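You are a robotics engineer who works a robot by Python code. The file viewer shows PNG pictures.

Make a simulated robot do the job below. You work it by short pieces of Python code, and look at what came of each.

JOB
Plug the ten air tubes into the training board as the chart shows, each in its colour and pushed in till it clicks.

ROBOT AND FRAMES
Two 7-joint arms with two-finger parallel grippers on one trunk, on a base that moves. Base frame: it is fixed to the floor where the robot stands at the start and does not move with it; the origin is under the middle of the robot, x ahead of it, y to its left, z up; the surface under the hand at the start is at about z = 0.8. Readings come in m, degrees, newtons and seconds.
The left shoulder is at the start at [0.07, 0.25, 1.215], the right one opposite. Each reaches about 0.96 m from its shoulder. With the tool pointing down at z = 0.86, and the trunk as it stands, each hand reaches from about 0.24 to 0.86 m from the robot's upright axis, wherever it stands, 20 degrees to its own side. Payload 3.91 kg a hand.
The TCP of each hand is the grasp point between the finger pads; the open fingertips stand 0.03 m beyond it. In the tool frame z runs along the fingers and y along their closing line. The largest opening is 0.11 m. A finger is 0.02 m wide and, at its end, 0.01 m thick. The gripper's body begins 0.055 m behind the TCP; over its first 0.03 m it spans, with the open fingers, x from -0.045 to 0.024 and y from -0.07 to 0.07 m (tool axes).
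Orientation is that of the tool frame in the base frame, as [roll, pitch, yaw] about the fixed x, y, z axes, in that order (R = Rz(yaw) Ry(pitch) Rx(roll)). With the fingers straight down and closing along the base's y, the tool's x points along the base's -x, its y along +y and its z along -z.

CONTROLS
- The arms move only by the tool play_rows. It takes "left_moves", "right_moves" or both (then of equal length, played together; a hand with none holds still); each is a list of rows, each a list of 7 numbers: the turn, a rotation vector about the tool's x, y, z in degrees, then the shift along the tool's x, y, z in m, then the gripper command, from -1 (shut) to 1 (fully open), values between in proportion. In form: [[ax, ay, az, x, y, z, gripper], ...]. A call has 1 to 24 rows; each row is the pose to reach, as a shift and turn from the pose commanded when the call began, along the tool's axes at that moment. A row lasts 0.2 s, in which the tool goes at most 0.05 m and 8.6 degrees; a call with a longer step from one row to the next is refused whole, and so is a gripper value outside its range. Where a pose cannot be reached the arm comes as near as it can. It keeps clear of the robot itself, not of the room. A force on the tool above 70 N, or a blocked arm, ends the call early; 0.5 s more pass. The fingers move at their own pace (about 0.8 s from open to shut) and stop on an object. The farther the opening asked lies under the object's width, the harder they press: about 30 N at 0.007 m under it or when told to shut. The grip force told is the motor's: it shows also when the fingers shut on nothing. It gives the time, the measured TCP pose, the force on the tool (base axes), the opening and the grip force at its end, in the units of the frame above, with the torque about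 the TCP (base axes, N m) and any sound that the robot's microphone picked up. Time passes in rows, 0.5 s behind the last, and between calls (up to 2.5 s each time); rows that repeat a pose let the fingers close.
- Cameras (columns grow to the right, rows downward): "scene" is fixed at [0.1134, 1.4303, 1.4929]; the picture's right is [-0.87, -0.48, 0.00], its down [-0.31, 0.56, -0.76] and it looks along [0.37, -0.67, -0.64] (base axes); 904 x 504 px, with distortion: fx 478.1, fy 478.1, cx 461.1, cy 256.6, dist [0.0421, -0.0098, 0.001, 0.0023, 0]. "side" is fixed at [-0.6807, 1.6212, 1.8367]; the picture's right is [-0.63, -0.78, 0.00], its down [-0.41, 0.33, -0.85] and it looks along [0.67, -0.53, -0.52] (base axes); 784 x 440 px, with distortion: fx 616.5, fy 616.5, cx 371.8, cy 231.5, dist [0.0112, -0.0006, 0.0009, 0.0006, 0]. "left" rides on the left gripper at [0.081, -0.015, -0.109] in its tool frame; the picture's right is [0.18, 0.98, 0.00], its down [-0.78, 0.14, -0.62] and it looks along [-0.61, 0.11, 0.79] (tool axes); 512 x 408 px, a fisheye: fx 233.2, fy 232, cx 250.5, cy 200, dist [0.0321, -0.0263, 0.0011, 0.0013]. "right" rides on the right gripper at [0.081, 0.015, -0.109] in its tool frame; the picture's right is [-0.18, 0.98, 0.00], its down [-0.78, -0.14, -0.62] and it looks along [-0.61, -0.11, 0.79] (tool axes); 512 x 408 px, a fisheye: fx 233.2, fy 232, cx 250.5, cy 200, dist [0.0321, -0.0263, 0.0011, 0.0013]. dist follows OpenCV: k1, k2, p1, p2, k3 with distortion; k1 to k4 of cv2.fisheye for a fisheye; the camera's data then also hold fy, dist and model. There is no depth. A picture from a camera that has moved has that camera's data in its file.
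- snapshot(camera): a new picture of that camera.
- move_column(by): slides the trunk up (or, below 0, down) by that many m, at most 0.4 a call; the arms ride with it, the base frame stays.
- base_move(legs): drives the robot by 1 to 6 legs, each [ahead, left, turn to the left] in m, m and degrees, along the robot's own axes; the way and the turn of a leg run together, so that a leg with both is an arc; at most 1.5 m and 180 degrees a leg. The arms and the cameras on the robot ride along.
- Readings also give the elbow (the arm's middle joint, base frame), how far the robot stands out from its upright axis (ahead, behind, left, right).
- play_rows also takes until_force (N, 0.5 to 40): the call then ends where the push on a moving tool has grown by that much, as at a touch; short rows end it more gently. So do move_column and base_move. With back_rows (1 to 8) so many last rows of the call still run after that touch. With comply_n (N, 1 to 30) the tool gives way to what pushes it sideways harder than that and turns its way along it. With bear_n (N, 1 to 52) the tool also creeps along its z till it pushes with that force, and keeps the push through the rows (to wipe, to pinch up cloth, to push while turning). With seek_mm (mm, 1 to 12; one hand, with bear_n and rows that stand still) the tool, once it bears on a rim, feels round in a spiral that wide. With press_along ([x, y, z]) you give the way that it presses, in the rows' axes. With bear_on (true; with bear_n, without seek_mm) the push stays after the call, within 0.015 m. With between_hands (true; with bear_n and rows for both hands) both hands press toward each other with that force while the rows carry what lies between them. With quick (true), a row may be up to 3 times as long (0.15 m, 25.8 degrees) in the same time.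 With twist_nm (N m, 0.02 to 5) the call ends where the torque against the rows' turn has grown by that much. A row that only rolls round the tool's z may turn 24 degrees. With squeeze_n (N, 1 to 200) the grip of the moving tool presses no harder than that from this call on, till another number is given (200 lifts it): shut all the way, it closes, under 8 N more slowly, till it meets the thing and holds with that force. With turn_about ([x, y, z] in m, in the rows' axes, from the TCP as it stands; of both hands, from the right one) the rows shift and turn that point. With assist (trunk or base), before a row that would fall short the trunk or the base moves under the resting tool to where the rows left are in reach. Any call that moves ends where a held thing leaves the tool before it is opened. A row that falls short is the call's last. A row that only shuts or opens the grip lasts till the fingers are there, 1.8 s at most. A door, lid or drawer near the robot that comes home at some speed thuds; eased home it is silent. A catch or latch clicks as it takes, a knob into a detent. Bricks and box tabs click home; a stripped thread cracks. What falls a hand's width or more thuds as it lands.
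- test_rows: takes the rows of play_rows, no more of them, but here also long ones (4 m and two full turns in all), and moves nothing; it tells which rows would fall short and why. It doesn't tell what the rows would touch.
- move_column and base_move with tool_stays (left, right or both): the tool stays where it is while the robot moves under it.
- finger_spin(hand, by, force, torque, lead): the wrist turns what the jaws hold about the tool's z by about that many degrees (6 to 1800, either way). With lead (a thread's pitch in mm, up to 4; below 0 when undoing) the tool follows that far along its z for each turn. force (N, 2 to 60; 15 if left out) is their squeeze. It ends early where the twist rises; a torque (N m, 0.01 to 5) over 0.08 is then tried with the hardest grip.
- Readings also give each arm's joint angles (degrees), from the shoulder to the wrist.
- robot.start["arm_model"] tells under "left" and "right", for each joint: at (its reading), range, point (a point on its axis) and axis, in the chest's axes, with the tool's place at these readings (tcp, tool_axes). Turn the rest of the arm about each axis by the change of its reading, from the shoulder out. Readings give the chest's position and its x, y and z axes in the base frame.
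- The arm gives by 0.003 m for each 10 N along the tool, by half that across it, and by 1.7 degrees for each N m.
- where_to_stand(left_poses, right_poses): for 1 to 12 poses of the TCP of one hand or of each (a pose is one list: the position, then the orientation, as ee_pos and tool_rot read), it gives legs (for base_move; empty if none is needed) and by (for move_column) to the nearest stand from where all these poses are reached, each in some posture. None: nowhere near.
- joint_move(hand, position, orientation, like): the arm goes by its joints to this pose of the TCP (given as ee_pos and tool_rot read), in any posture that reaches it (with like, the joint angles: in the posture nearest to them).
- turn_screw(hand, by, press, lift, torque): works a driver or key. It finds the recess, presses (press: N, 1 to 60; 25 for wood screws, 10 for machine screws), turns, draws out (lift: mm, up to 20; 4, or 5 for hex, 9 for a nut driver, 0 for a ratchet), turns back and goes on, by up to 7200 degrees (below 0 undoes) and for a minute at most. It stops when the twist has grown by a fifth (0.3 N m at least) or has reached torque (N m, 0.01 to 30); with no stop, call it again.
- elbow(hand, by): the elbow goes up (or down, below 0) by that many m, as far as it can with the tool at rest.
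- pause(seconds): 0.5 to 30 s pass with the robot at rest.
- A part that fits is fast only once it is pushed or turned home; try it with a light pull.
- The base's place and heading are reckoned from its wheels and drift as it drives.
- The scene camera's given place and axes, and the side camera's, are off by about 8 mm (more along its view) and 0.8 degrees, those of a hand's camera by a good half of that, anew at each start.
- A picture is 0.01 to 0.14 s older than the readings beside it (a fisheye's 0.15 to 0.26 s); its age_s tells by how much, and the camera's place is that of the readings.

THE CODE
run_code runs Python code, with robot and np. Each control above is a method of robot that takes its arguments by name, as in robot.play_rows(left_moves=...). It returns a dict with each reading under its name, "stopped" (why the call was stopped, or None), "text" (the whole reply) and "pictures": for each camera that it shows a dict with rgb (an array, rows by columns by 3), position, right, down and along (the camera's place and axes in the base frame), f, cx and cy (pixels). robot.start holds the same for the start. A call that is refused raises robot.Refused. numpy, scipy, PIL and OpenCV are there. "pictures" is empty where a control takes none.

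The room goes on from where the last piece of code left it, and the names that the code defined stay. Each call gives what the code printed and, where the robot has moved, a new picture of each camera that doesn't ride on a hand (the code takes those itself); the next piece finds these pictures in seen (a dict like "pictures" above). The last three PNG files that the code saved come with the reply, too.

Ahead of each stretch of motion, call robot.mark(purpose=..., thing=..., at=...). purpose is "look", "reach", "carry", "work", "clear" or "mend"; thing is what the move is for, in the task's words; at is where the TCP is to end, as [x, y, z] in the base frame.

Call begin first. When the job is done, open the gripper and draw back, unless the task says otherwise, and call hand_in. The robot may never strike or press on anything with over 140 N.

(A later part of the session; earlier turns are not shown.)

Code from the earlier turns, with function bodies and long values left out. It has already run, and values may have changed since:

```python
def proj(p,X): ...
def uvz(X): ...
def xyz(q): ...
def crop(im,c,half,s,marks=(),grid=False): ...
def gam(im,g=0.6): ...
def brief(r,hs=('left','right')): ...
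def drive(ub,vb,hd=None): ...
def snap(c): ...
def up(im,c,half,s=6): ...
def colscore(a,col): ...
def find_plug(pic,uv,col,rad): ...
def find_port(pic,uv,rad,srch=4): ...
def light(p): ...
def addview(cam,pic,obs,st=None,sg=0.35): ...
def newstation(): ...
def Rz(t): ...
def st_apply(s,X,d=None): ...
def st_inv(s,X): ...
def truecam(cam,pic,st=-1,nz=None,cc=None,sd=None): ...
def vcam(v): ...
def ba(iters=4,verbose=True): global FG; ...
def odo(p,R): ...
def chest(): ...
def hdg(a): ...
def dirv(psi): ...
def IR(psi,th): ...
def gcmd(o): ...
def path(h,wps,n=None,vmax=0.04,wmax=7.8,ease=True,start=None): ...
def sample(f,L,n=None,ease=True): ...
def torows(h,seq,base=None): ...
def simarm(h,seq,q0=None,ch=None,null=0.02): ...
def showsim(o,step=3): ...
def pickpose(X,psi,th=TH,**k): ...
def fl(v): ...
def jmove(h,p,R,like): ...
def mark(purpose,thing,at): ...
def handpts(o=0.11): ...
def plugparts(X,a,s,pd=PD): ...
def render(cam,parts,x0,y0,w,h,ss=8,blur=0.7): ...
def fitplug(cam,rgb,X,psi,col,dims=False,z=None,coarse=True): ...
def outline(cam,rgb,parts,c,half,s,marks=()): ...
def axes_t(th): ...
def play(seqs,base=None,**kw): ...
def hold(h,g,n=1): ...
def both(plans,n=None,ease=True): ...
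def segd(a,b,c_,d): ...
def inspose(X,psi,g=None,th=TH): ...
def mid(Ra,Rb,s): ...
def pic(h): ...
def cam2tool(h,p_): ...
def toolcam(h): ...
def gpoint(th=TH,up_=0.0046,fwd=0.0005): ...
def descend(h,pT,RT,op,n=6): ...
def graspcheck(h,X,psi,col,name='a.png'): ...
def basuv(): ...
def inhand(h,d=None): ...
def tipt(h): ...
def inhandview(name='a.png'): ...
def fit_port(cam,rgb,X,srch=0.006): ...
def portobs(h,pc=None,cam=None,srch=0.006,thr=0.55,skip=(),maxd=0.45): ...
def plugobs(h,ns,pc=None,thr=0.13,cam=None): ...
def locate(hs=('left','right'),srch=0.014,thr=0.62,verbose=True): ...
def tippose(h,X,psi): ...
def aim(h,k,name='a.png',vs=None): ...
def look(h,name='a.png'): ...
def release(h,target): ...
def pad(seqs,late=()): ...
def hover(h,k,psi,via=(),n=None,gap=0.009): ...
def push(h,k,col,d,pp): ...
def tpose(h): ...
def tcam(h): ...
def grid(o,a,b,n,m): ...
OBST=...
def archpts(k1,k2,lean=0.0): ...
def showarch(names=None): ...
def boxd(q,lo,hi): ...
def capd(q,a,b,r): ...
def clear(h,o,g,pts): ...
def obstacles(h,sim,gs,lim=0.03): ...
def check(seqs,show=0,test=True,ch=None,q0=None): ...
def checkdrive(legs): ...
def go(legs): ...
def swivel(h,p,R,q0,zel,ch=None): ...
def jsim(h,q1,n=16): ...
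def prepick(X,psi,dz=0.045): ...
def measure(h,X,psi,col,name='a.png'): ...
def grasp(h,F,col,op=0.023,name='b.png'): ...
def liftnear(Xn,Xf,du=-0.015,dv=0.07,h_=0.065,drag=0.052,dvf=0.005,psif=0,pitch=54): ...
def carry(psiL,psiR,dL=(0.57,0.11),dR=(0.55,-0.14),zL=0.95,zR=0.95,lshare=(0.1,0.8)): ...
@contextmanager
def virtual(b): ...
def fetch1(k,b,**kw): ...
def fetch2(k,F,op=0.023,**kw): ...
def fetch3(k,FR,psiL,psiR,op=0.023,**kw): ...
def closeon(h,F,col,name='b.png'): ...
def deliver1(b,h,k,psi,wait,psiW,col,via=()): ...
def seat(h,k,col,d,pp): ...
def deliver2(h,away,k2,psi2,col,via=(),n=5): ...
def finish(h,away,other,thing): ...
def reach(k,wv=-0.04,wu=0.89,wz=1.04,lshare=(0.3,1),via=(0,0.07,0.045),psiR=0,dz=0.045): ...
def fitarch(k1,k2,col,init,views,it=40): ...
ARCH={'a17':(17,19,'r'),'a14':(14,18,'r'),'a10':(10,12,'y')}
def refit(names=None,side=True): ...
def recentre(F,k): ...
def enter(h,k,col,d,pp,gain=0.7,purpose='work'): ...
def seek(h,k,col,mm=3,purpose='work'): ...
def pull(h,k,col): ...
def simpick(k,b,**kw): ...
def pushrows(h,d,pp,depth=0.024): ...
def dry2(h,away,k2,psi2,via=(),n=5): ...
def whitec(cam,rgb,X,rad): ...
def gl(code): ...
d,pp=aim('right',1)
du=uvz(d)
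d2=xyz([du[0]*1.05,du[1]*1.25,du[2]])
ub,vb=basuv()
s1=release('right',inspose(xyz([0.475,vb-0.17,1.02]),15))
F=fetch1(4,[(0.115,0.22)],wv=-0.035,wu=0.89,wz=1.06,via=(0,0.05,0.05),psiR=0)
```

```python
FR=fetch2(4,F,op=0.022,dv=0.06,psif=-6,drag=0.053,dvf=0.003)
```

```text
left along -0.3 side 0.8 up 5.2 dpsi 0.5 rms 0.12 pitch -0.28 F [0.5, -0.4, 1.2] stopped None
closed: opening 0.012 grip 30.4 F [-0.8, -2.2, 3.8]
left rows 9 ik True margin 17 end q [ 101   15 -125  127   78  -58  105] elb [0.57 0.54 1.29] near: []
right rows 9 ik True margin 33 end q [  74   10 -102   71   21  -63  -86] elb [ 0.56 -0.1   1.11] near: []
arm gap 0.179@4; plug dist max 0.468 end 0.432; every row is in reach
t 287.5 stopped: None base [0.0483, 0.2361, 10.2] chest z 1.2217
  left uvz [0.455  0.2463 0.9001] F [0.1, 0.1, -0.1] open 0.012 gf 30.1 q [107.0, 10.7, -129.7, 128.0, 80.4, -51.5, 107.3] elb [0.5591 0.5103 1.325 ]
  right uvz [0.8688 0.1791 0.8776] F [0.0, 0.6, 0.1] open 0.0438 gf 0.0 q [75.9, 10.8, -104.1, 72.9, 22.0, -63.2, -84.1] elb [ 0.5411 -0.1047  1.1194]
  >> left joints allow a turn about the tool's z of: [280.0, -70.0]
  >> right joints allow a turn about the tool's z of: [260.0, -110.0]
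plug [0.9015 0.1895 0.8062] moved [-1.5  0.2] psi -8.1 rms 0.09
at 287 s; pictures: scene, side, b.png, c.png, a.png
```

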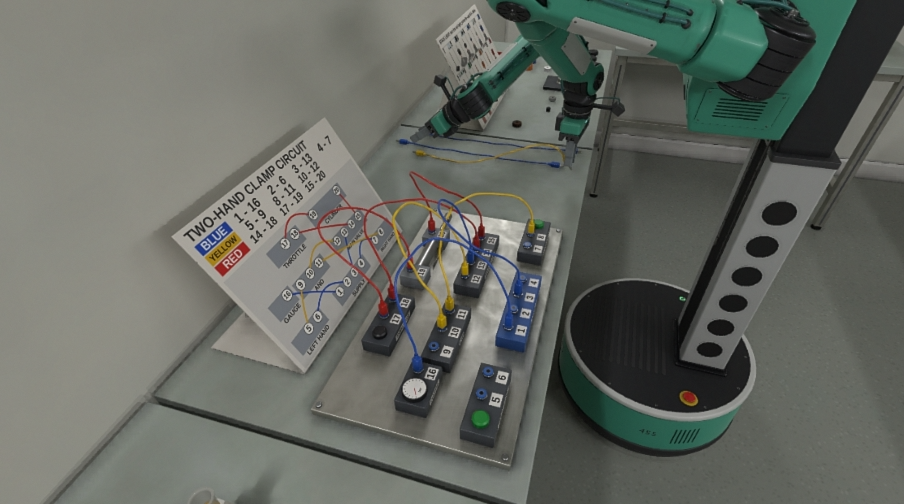

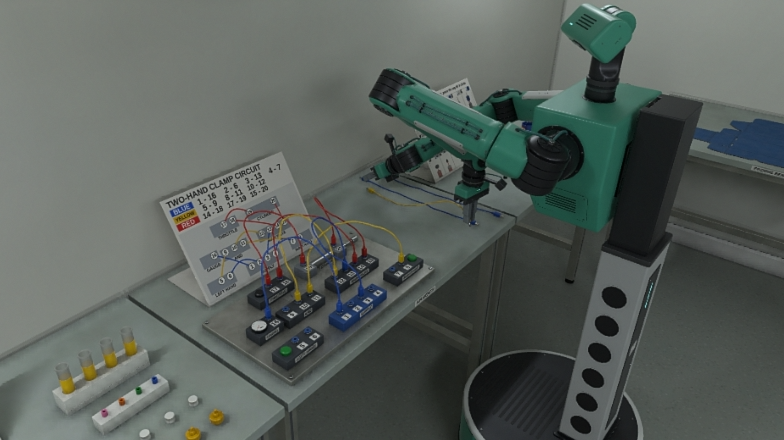

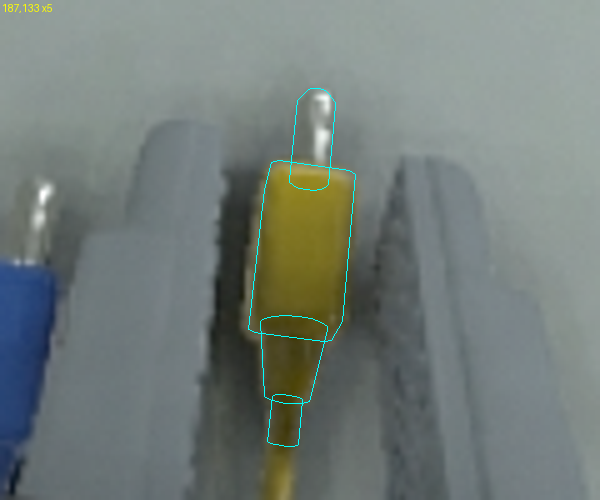

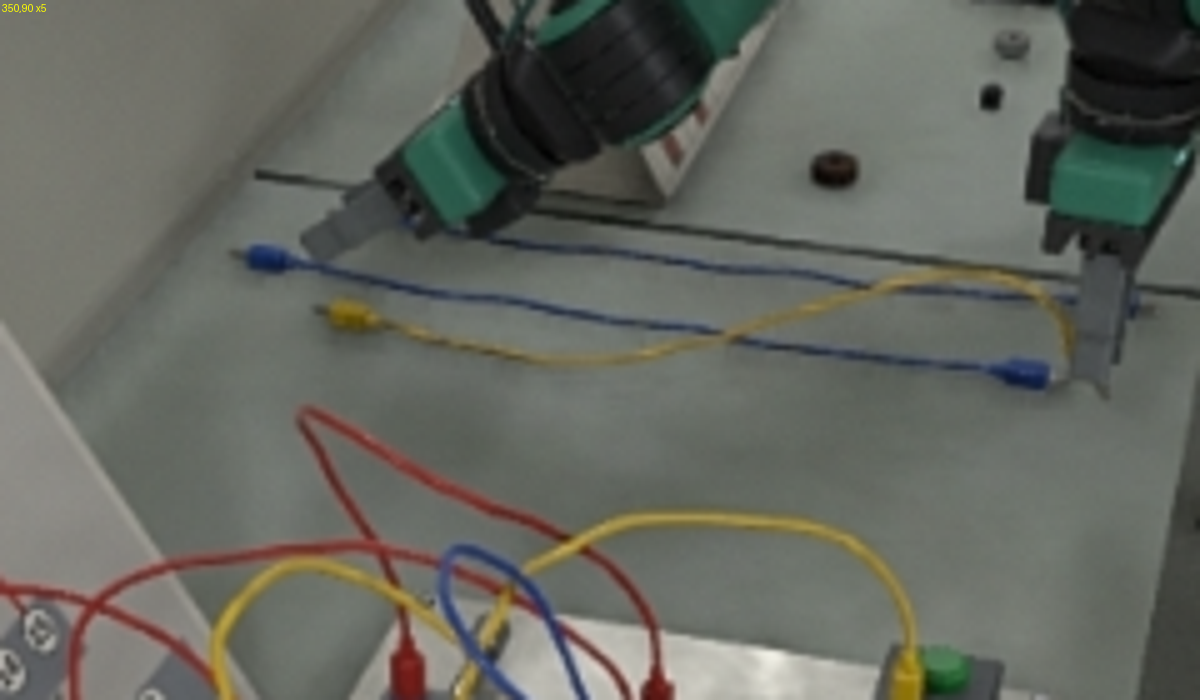

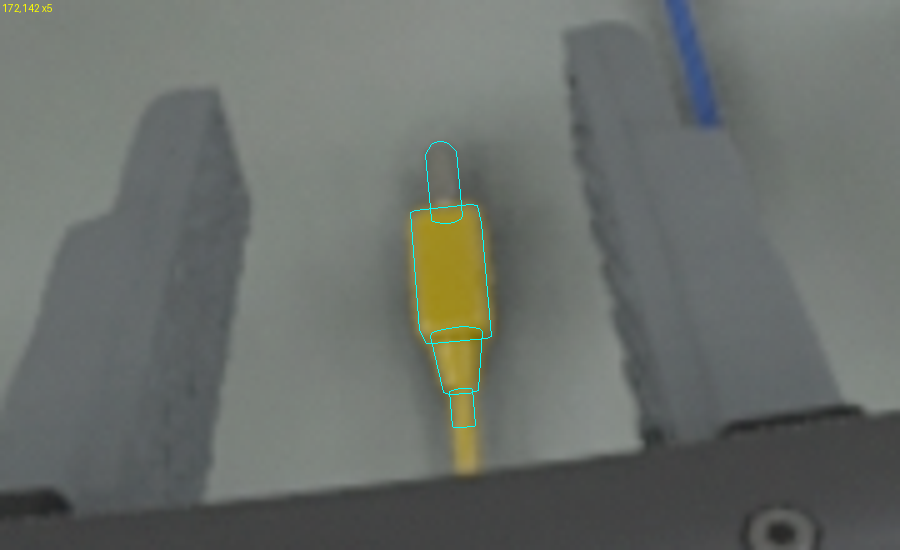

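```python
ok=fetch3(4,FR,-12,10,dL=(0.56,0.11),dR=(0.55,-0.13),zL=1.065,zR=1.06)
if ok:
    b=(-0.05,0.985);checkdrive([b])
    with virtual(b):
        for psi in(-10,-4):
            s1=hover('right',9,psi,via=[(*inspose(xyz([0.545,0.90,0.965]),psi),0)],n=5)
            f_,L=path('left',[(*inspose(xyz([0.53,1.125,0.965]),-18),0)])
            check(pad({'right':s1,'left':sample(f_,L,len(s1))}))
```

```text
right along 0.7 side -0.8 up 5.3 dpsi 0.2 rms 0.12 pitch -0.15 F [0.1, 0.2, -0.6] stopped None
closed: opening 0.0121 grip 29.6 F [0.7, -0.5, -0.2]
left rows 23 ik True margin 13 end q [ 113   41 -113  128   62  -66   85] elb [0.48 0.7  1.34] near: []
right rows 23 ik True margin 6 end q [  54   31  -47  129   41 -108   55] elb [ 0.47 -0.24  1.02] near: []
arm gap 0.191@9; plug dist max 0.425 end 0.240; every row is in reach
t 294.7 stopped: None base [0.0483, 0.2361, 10.2] chest z 1.2214
  left uvz [0.6406 0.3198 1.0822] F [0.0, -0.2, 0.4] open 0.012 gf 30.2 q [124.3, 35.4, -125.4, 128.5, 63.4, -56.7, 91.0] elb [0.4684 0.6758 1.4027]
  right uvz [0.6228 0.0738 1.0777] F [0.1, -0.6, 0.8] open 0.0121 gf 30.0 q [59.0, 35.3, -53.3, 130.0, 44.9, -104.0, 60.3] elb [ 0.442  -0.2607  1.0624]
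  >> left joints allow a turn about the tool's z of: [270.0, -90.0]
  >> right joints allow a turn about the tool's z of: [120.0, -280.0]
drive left near: ['a3:fing 29mm@13']
drive right near: []
left rows 7 ik True margin 16 end q [ 107   43 -125  124   47  -52   83] elb [0.32 1.49 1.3 ] near: []
right rows 7 ik True margin 9 end q [ 54  23 -69 100  24 -90  74] elb [0.32 0.58 1.01] near: ['a10:fing 27mm@6', 'a1:body 23mm@5']
arm gap 0.207@3; plug dist max 0.260 end 0.260; every row is in reach
left rows 7 ik True margin 16 end q [ 107   43 -125  124   47  -52   83] elb [0.32 1.49 1.3 ] near: []
right rows 7 ik True margin 11 end q [ 54  25 -69 101  25 -86  68] elb [0.32 0.57 1.01] near: ['a10:fing 25mm@6', 'a1:body 19mm@5']
arm gap 0.213@2; plug dist max 0.260 end 0.260; every row is in reach
at 295 s; pictures: scene, side, b.png, a.png
```

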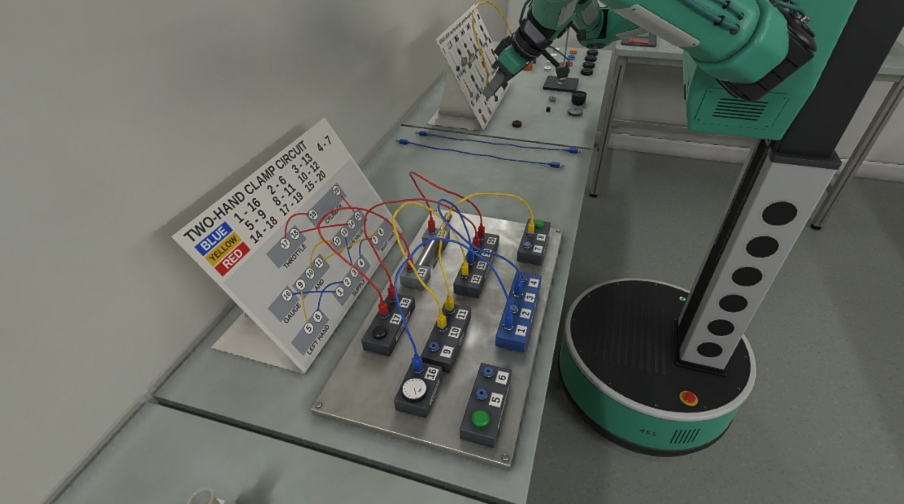

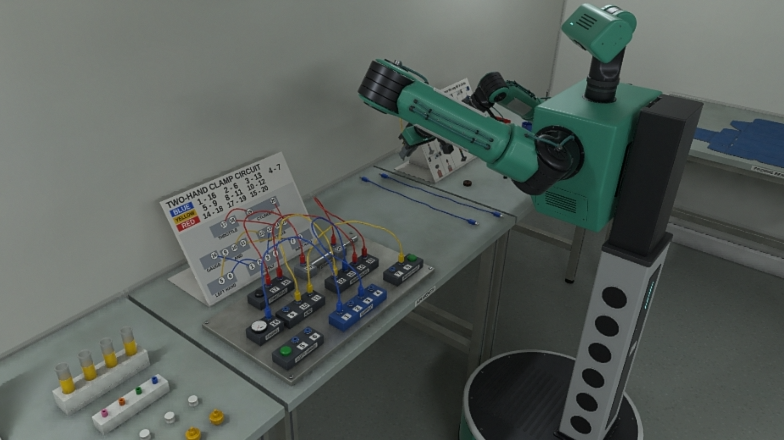

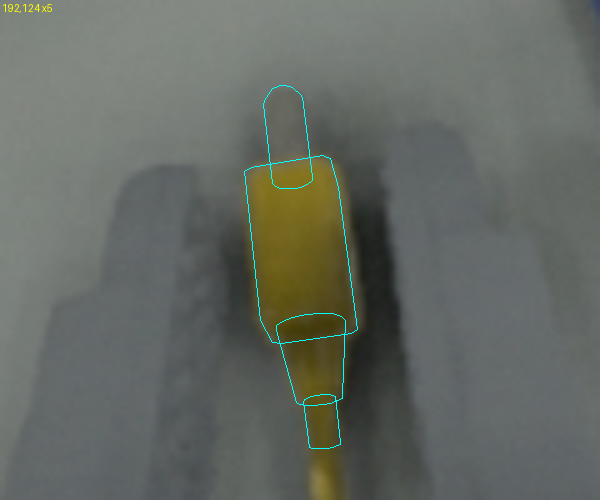

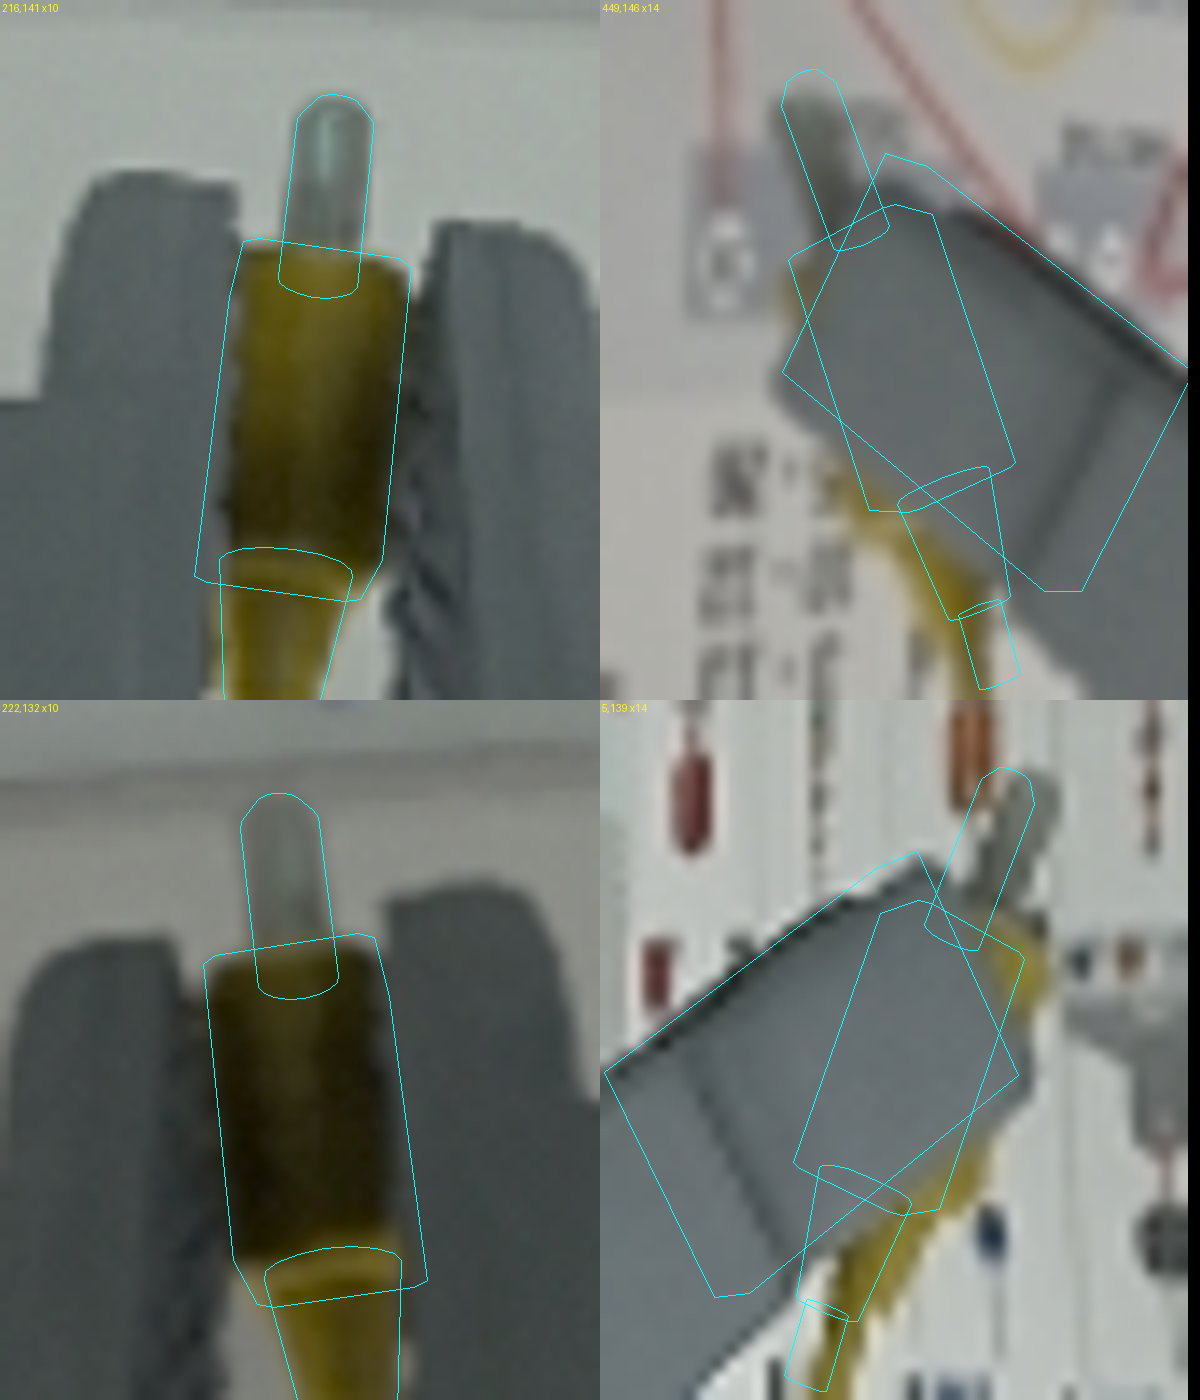

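```python
d,pp=deliver1([(-0.05,0.985)],'right',9,-5,[0.53,1.125,0.965],-18,'yellow',via=[(*inspose(xyz([0.545,0.90,0.965]),-3),0)])
```

```text
base [-0.034  0.963] hdg 8.0 stopped None
left ports ['p2', 'p5', 'p6', 'p9'] bad [] rms 0.10 nz [-0.2  0.1 -0.2 -0.2  0.1  0.2]
right ports ['p2', 'p4', 'p5', 'p6', 'p7', 'p9'] bad [] rms 0.13 nz [-0.   0.  -0.1  0.3  0.5 -0.4]
station [-0.0007 -0.0257  0.0317] z {'p': 0.852, 'n': 0.8067, 's': 0.8184}
left rows 7 ik True margin 15 end q [ 108   49 -127  128   45  -53   82] elb [0.32 1.49 1.3 ] near: []
right rows 7 ik True margin 10 end q [ 55  21 -71 100  24 -88  71] elb [0.33 0.57 1.01] near: ['a10:fing 25mm@6', 'a1:body 19mm@5']
arm gap 0.200@2; plug dist max 0.260 end 0.260; every row is in reach
t 301.3 stopped: None base [-0.2403, 0.9623, 8.0] chest z 1.2202
  left uvz [0.5207 1.1418 0.9841] F [0.8, 0.1, -0.3] open 0.012 gf 29.6 q [106.4, 50.3, -123.9, 129.3, 45.1, -55.1, 81.4] elb [0.3389 1.5112 1.2827]
  right uvz [0.5962 0.9017 0.9048] F [0.1, -0.6, 0.9] open 0.0121 gf 29.7 q [52.5, 20.8, -68.1, 101.2, 22.1, -89.4, 68.8] elb [0.3178 0.5872 0.9947]
  >> left joints allow a turn about the tool's z of: [270.0, -110.0]
  >> right joints allow a turn about the tool's z of: [140.0, -290.0]
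right ports ['p9'] bad [] rms 0.04 nz [ 0.1 -0.  -0.  -0.1 -0.3 -0.1]
left ports ['p5', 'p6'] bad [] rms 0.14 nz [-0.2 -0.5 -0.5 -0.8  0.5 -0.3]
station [-0.0009 -0.0263  0.032 ] z {'p': 0.852, 'n': 0.8067, 's': 0.8184}
port-tip uvz mm [-0.3 -0.3 -7.9] axis [ 0.04 -0.23]
at 301 s; pictures: scene, side, a.png
```

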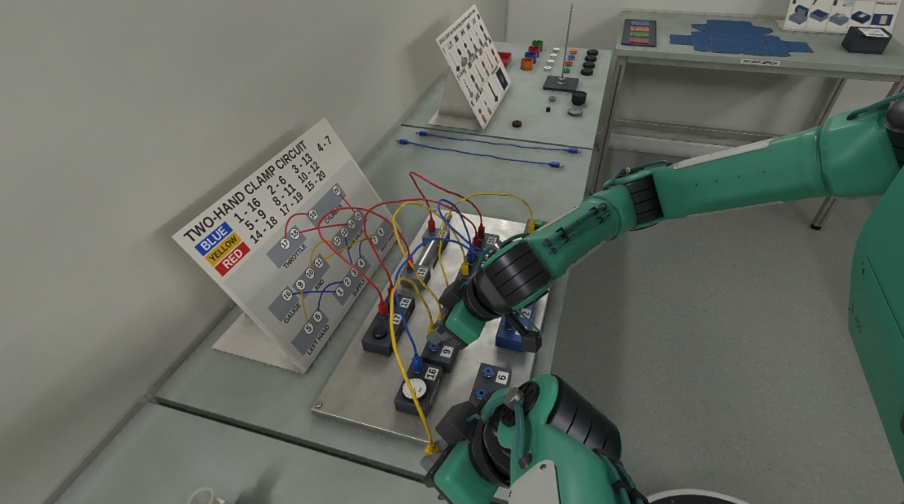

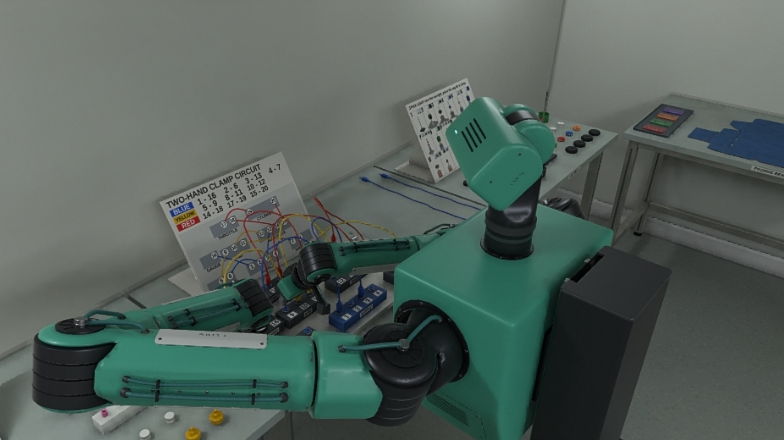

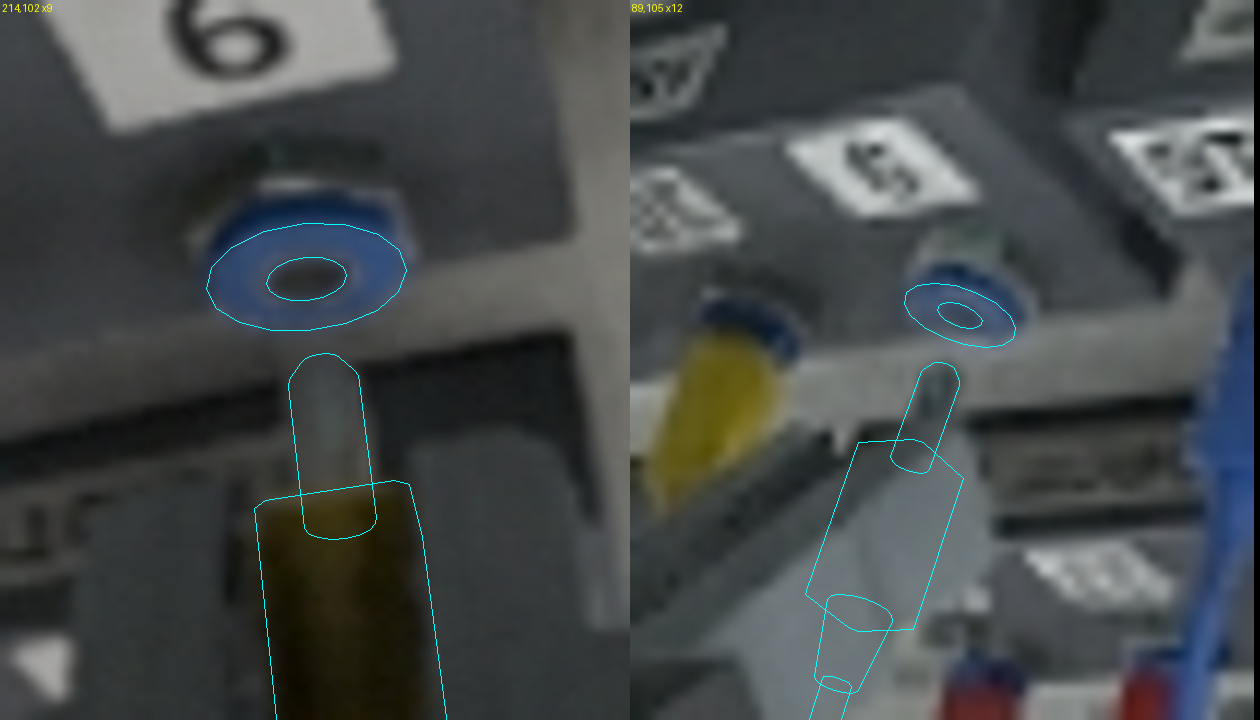

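```python
ok=seat('right',9,'yellow',d,pp)
if ok:
    for aw,ps in[([0.49,0.77,1.03],10),([0.47,0.77,1.03],10)]:
        dry2('right',inspose(xyz(aw),ps),5,-18,n=6);print()
```

```text
t 303.3 stopped: None base [-0.2403, 0.9622, 8.0] chest z 1.2216
  right uvz [0.5945 0.9014 0.8818] F [0.5, 0.8, 19.7] open 0.0121 gf 30.4 q [50.5, 20.9, -68.9, 100.0, 19.4, -86.6, 69.3] elb [0.3068 0.5918 0.9842]
  >> right joints allow a turn about the tool's z of: [140.0, -300.0]
  >> heard: snap
went down 23.0 mm, gap was 7.9
pull: F [-1.0, 2.5, -2.1] went up 1.2 mm []
pull: F [-0.4, 3.5, -4.4] went up 1.2 mm []
port 9 holds True
left rows 10 ik True margin 16 end q [  87   24 -113  117   36  -68   95] elb [0.42 1.34 1.19] near: ['blocks:fing 23mm@9']
right rows 10 ik True margin 10 end q [ 57  48 -56 134  47 -93  58] elb [0.25 0.42 1.08] near: ['blocks:fing 7mm@0', 'a10:fing 22mm@0', 'a1:body 23mm@2']
arm gap 0.185@7; plug dist max 0.269 end 0.239; every row is in reach

left rows 10 ik True margin 16 end q [  87   24 -113  117   36  -68   95] elb [0.42 1.34 1.19] near: ['blocks:fing 23mm@9']
right rows 10 ik True margin 7 end q [ 56  49 -56 137  47 -94  60] elb [0.25 0.41 1.08] near: ['blocks:fing 7mm@0', 'a10:fing 22mm@0', 'a1:body 23mm@2']
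arm gap 0.184@7; plug dist max 0.269 end 0.242; every row is in reach
at 305 s; pictures: scene, side, b.png
```

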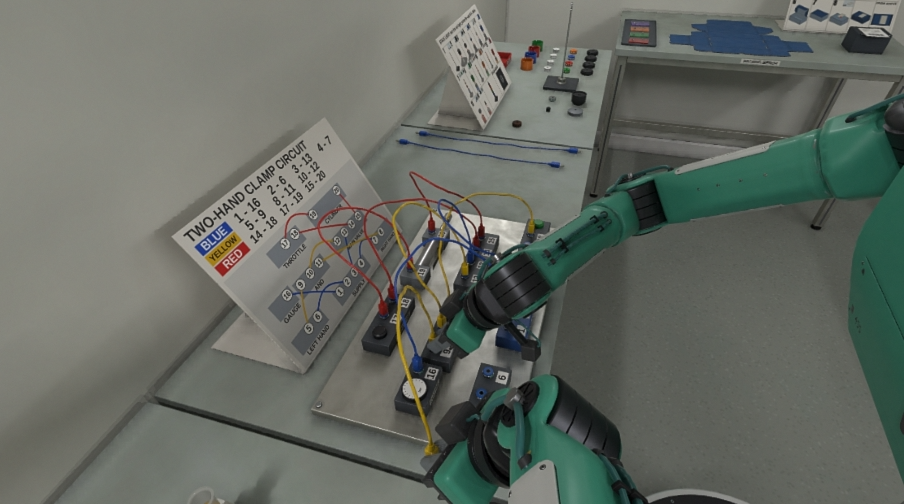

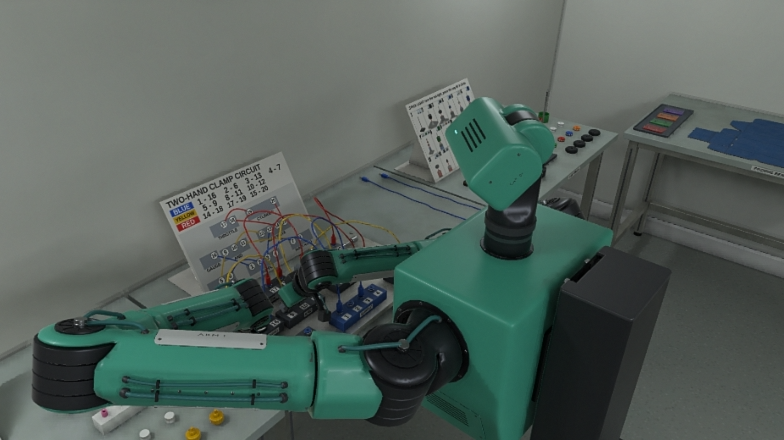

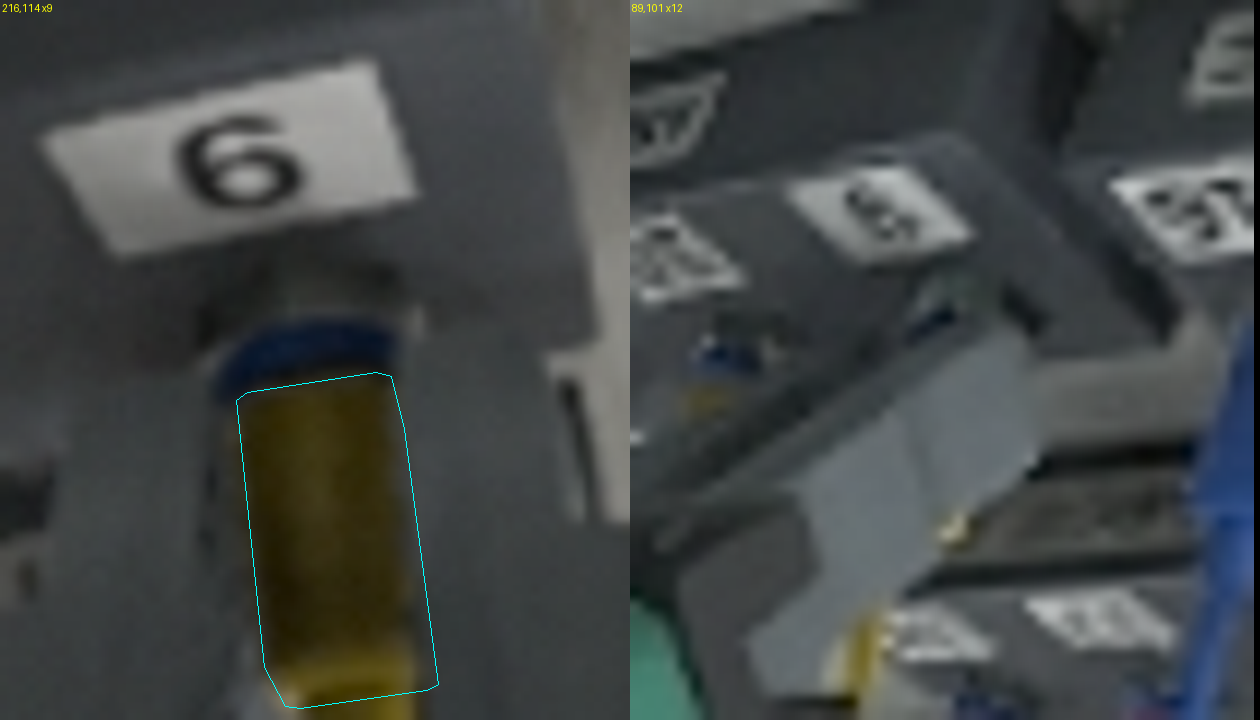

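```python
d,pp=deliver2('right',inspose(xyz([0.49,0.765,1.03]),12),5,-10,'yellow',n=6)
cam_=tcam('left');btn=xyz(np.array([[.507+.0125*np.cos(t),1.0+.0125*np.sin(t),.855] for t in np.linspace(0,6.28,12)]))
crop(gam(pic('left'),.7),(280,160),(90,70),5,[tuple(x) for x in proj(cam_,btn)]).save('c.png')
```

```text
left rows 10 ik True margin 16 end q [  86   22 -113  116   38  -74  102] elb [0.43 1.33 1.19] near: ['blocks:fing 23mm@9']
right rows 10 ik True margin 10 end q [ 57  50 -56 134  48 -90  56] elb [0.24 0.41 1.08] near: ['blocks:fing 7mm@0', 'a10:fing 22mm@0', 'a1:body 23mm@2']
arm gap 0.174@6; plug dist max 0.269 end 0.243; every row is in reach
t 307.8 stopped: None base [-0.2403, 0.9623, 8.0] chest z 1.2206
  left uvz [0.5018 0.9686 0.9026] F [-0.1, -1.1, -0.6] open 0.012 gf 30.1 q [91.4, 19.3, -118.1, 116.5, 39.3, -70.8, 106.7] elb [0.4507 1.3204 1.2216]
  right uvz [0.4674 0.7711 1.0509] F [-0.8, -0.7, 0.2] open 0.0219 gf 0.1 q [55.2, 48.7, -53.4, 134.9, 48.0, -92.6, 56.0] elb [0.2329 0.4252 1.073 ]
  >> left joints allow a turn about the tool's z of: [310.0, -150.0]
  >> right joints allow a turn about the tool's z of: [140.0, -270.0]
left ports ['p2', 'p4', 'p5', 'p6'] bad [] rms 0.19 nz [ 0.1 -0.8 -0.  -1.8 -0.2 -0.1]
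right ports ['p2', 'p4', 'p5', 'p6', 'p7'] bad [] rms 0.12 nz [ 0.2 -0.3  0.6  0.1  0.2 -0.9]
station [-0.0011 -0.0262  0.0303] z {'p': 0.852, 'n': 0.8067, 's': 0.8185}
port-tip uvz mm [-1.3  4.3 -8.5] axis [-0.11  0.02]
at 308 s; pictures: scene, side, a.png, c.png
```

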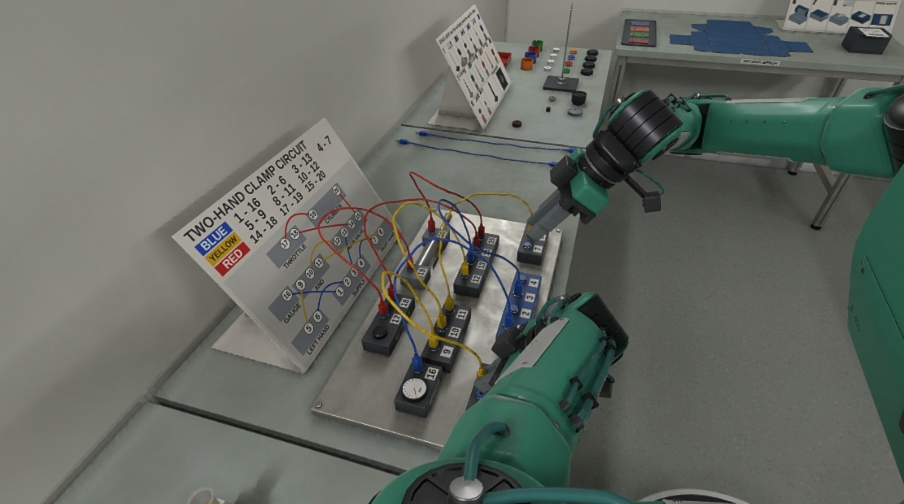

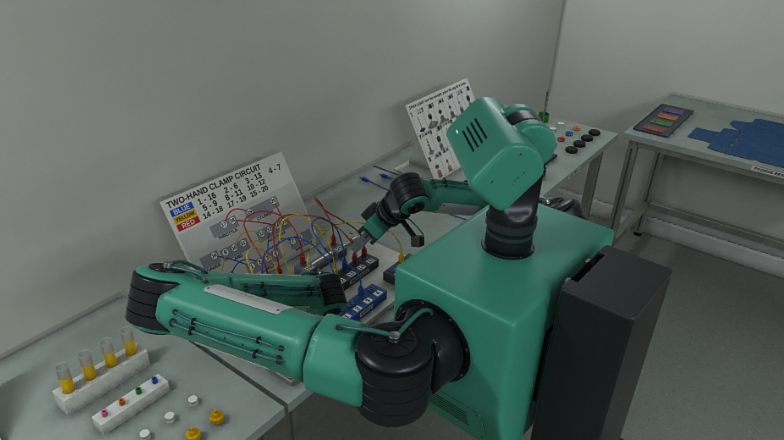

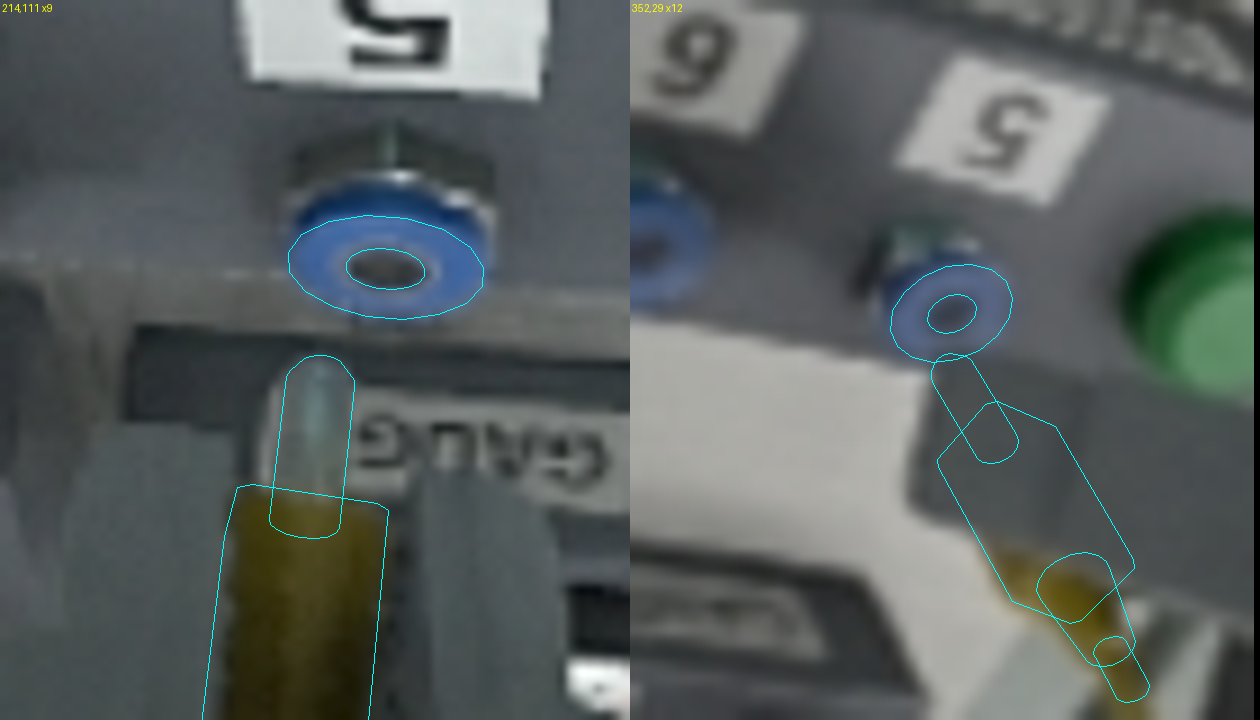

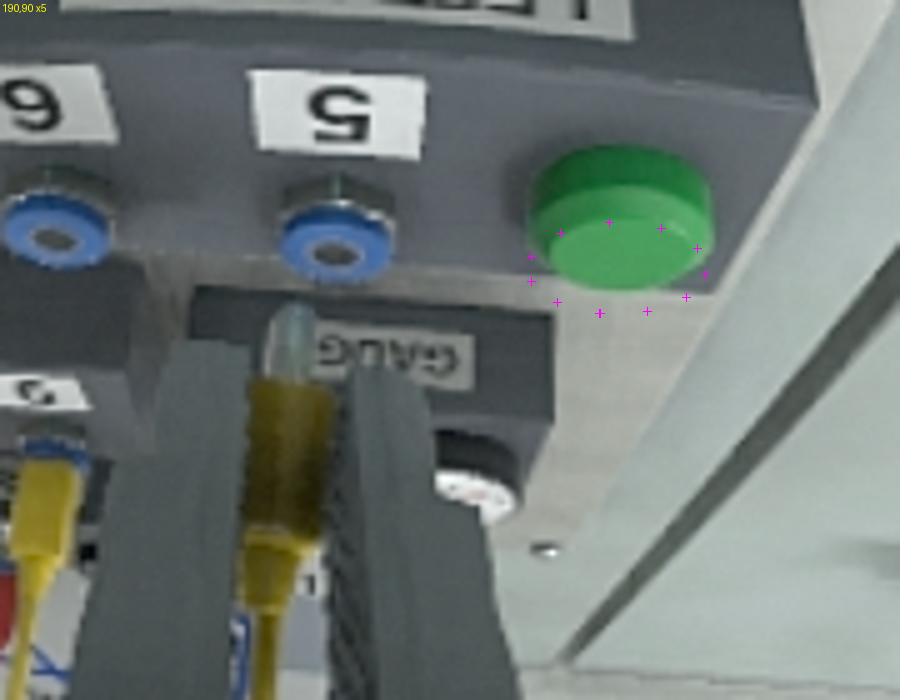

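```python
du=uvz(d);d2=xyz([du[0],du[1]*1.13,du[2]])
ok=seat('left',5,'yellow',d2,pp)
```

```text
t 309.9 stopped: None base [-0.2403, 0.9623, 8.0] chest z 1.2218
  left uvz [0.4987 0.9723 0.8808] F [-0.1, 3.0, 25.6] open 0.012 gf 29.9 q [88.5, 19.2, -119.7, 115.4, 34.5, -70.8, 108.5] elb [0.4495 1.319  1.2014]
  >> left joints allow a turn about the tool's z of: [310.0, -150.0]
  >> heard: snap
went down 21.8 mm, gap was 8.5
pull: F [1.2, -3.4, -5.0] went up 0.6 mm []
port 5 holds True
at 311 s; pictures: scene, side, b.png
```

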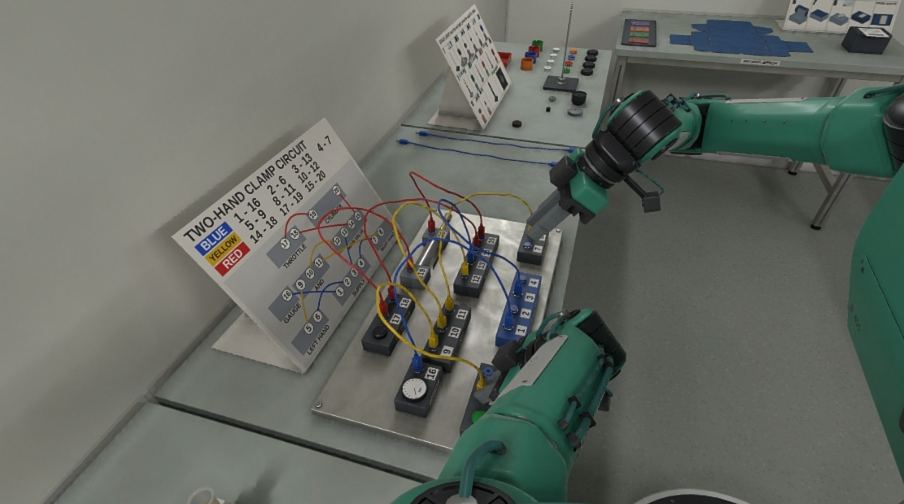

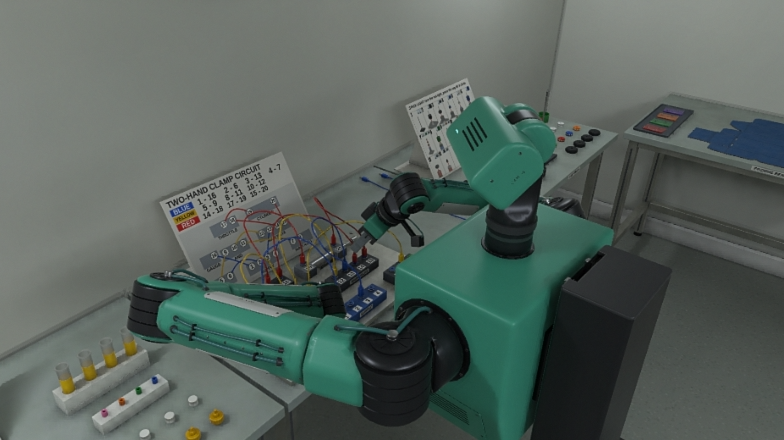

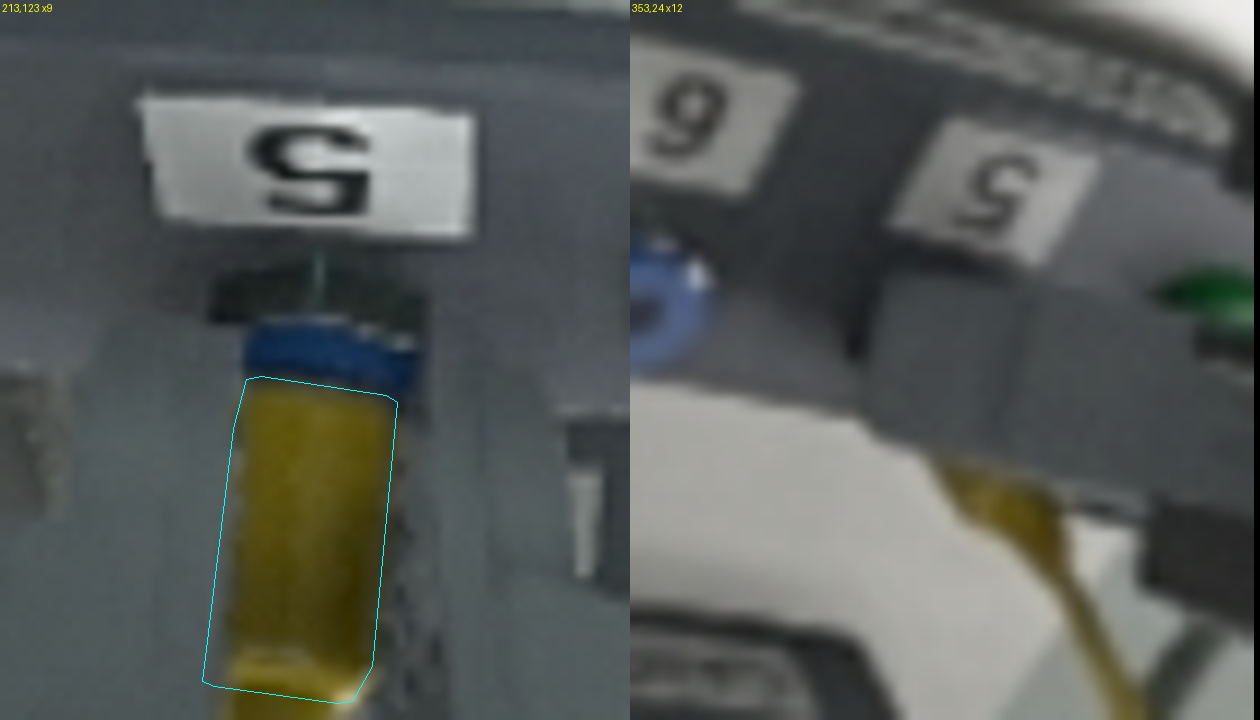

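```python
ub,vb=basuv();OPEN=0.020
s1=release('left',(xyz([ub+0.44,vb+0.11,1.12]),IR(-5,0)));OPEN=0.022
if check({'left':s1}):
    mark('clear','yellow air tube in ports 5 and 9',s1[-1][0]);r=play({'left':s1});brief(r,['left'])
    OBST['a5']=archpts(5,9,35);ARCH['a5']=(5,9,'y');refit(['a5'],side=False)
    for b in[(0.115,0.19)]:
        simpick(3,b,wv=-0.025,via=(0,0.05,0.05),wz=1.07,wu=0.90,lshare=(0.35,1));print()
```

```text
left rows 10 ik True margin 15 end q [109  41 -96 125 105 -87  80] elb [0.35 1.44 1.32] near: ['blocks:fing 6mm@0']
arm gap 0.232@0; plug dist max 0.327 end 0.327; every row is in reach
t 313.4 stopped: None base [-0.2403, 0.9623, 8.0] chest z 1.2223
  left uvz [0.4122 1.0884 1.1206] F [-0.9, 0.7, 0.1] open 0.0198 gf 0.1 q [112.0, 40.7, -98.7, 125.6, 106.5, -85.0, 80.5] elb [0.3703 1.4574 1.3407]
  >> left joints allow a turn about the tool's z of: [250.0, -120.0]
a5 [[0.523, 0.966, 0.924], [0.578, 0.998, 0.978], [0.652, 0.98, 1.011], [0.668, 0.907, 0.993], [0.622, 0.891, 0.925]]
(0.115, 0.19)
drive left near: []
drive right near: []
left rows 22 ik True margin 19 end q [  73   13 -102   81  127  -90   68] elb [0.57 0.49 1.1 ] near: []
right rows 22 ik True margin 11 end q [  95   19 -103   84   41  -60  -99] elb [ 0.55 -0.2   1.25] near: []
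arm gap 0.159@16; plug dist max 0.456 end 0.456; every row is in reach
at grasp [0.57 0.48 1.08] []
at 313 s; pictures: scene, side, arch.png
```

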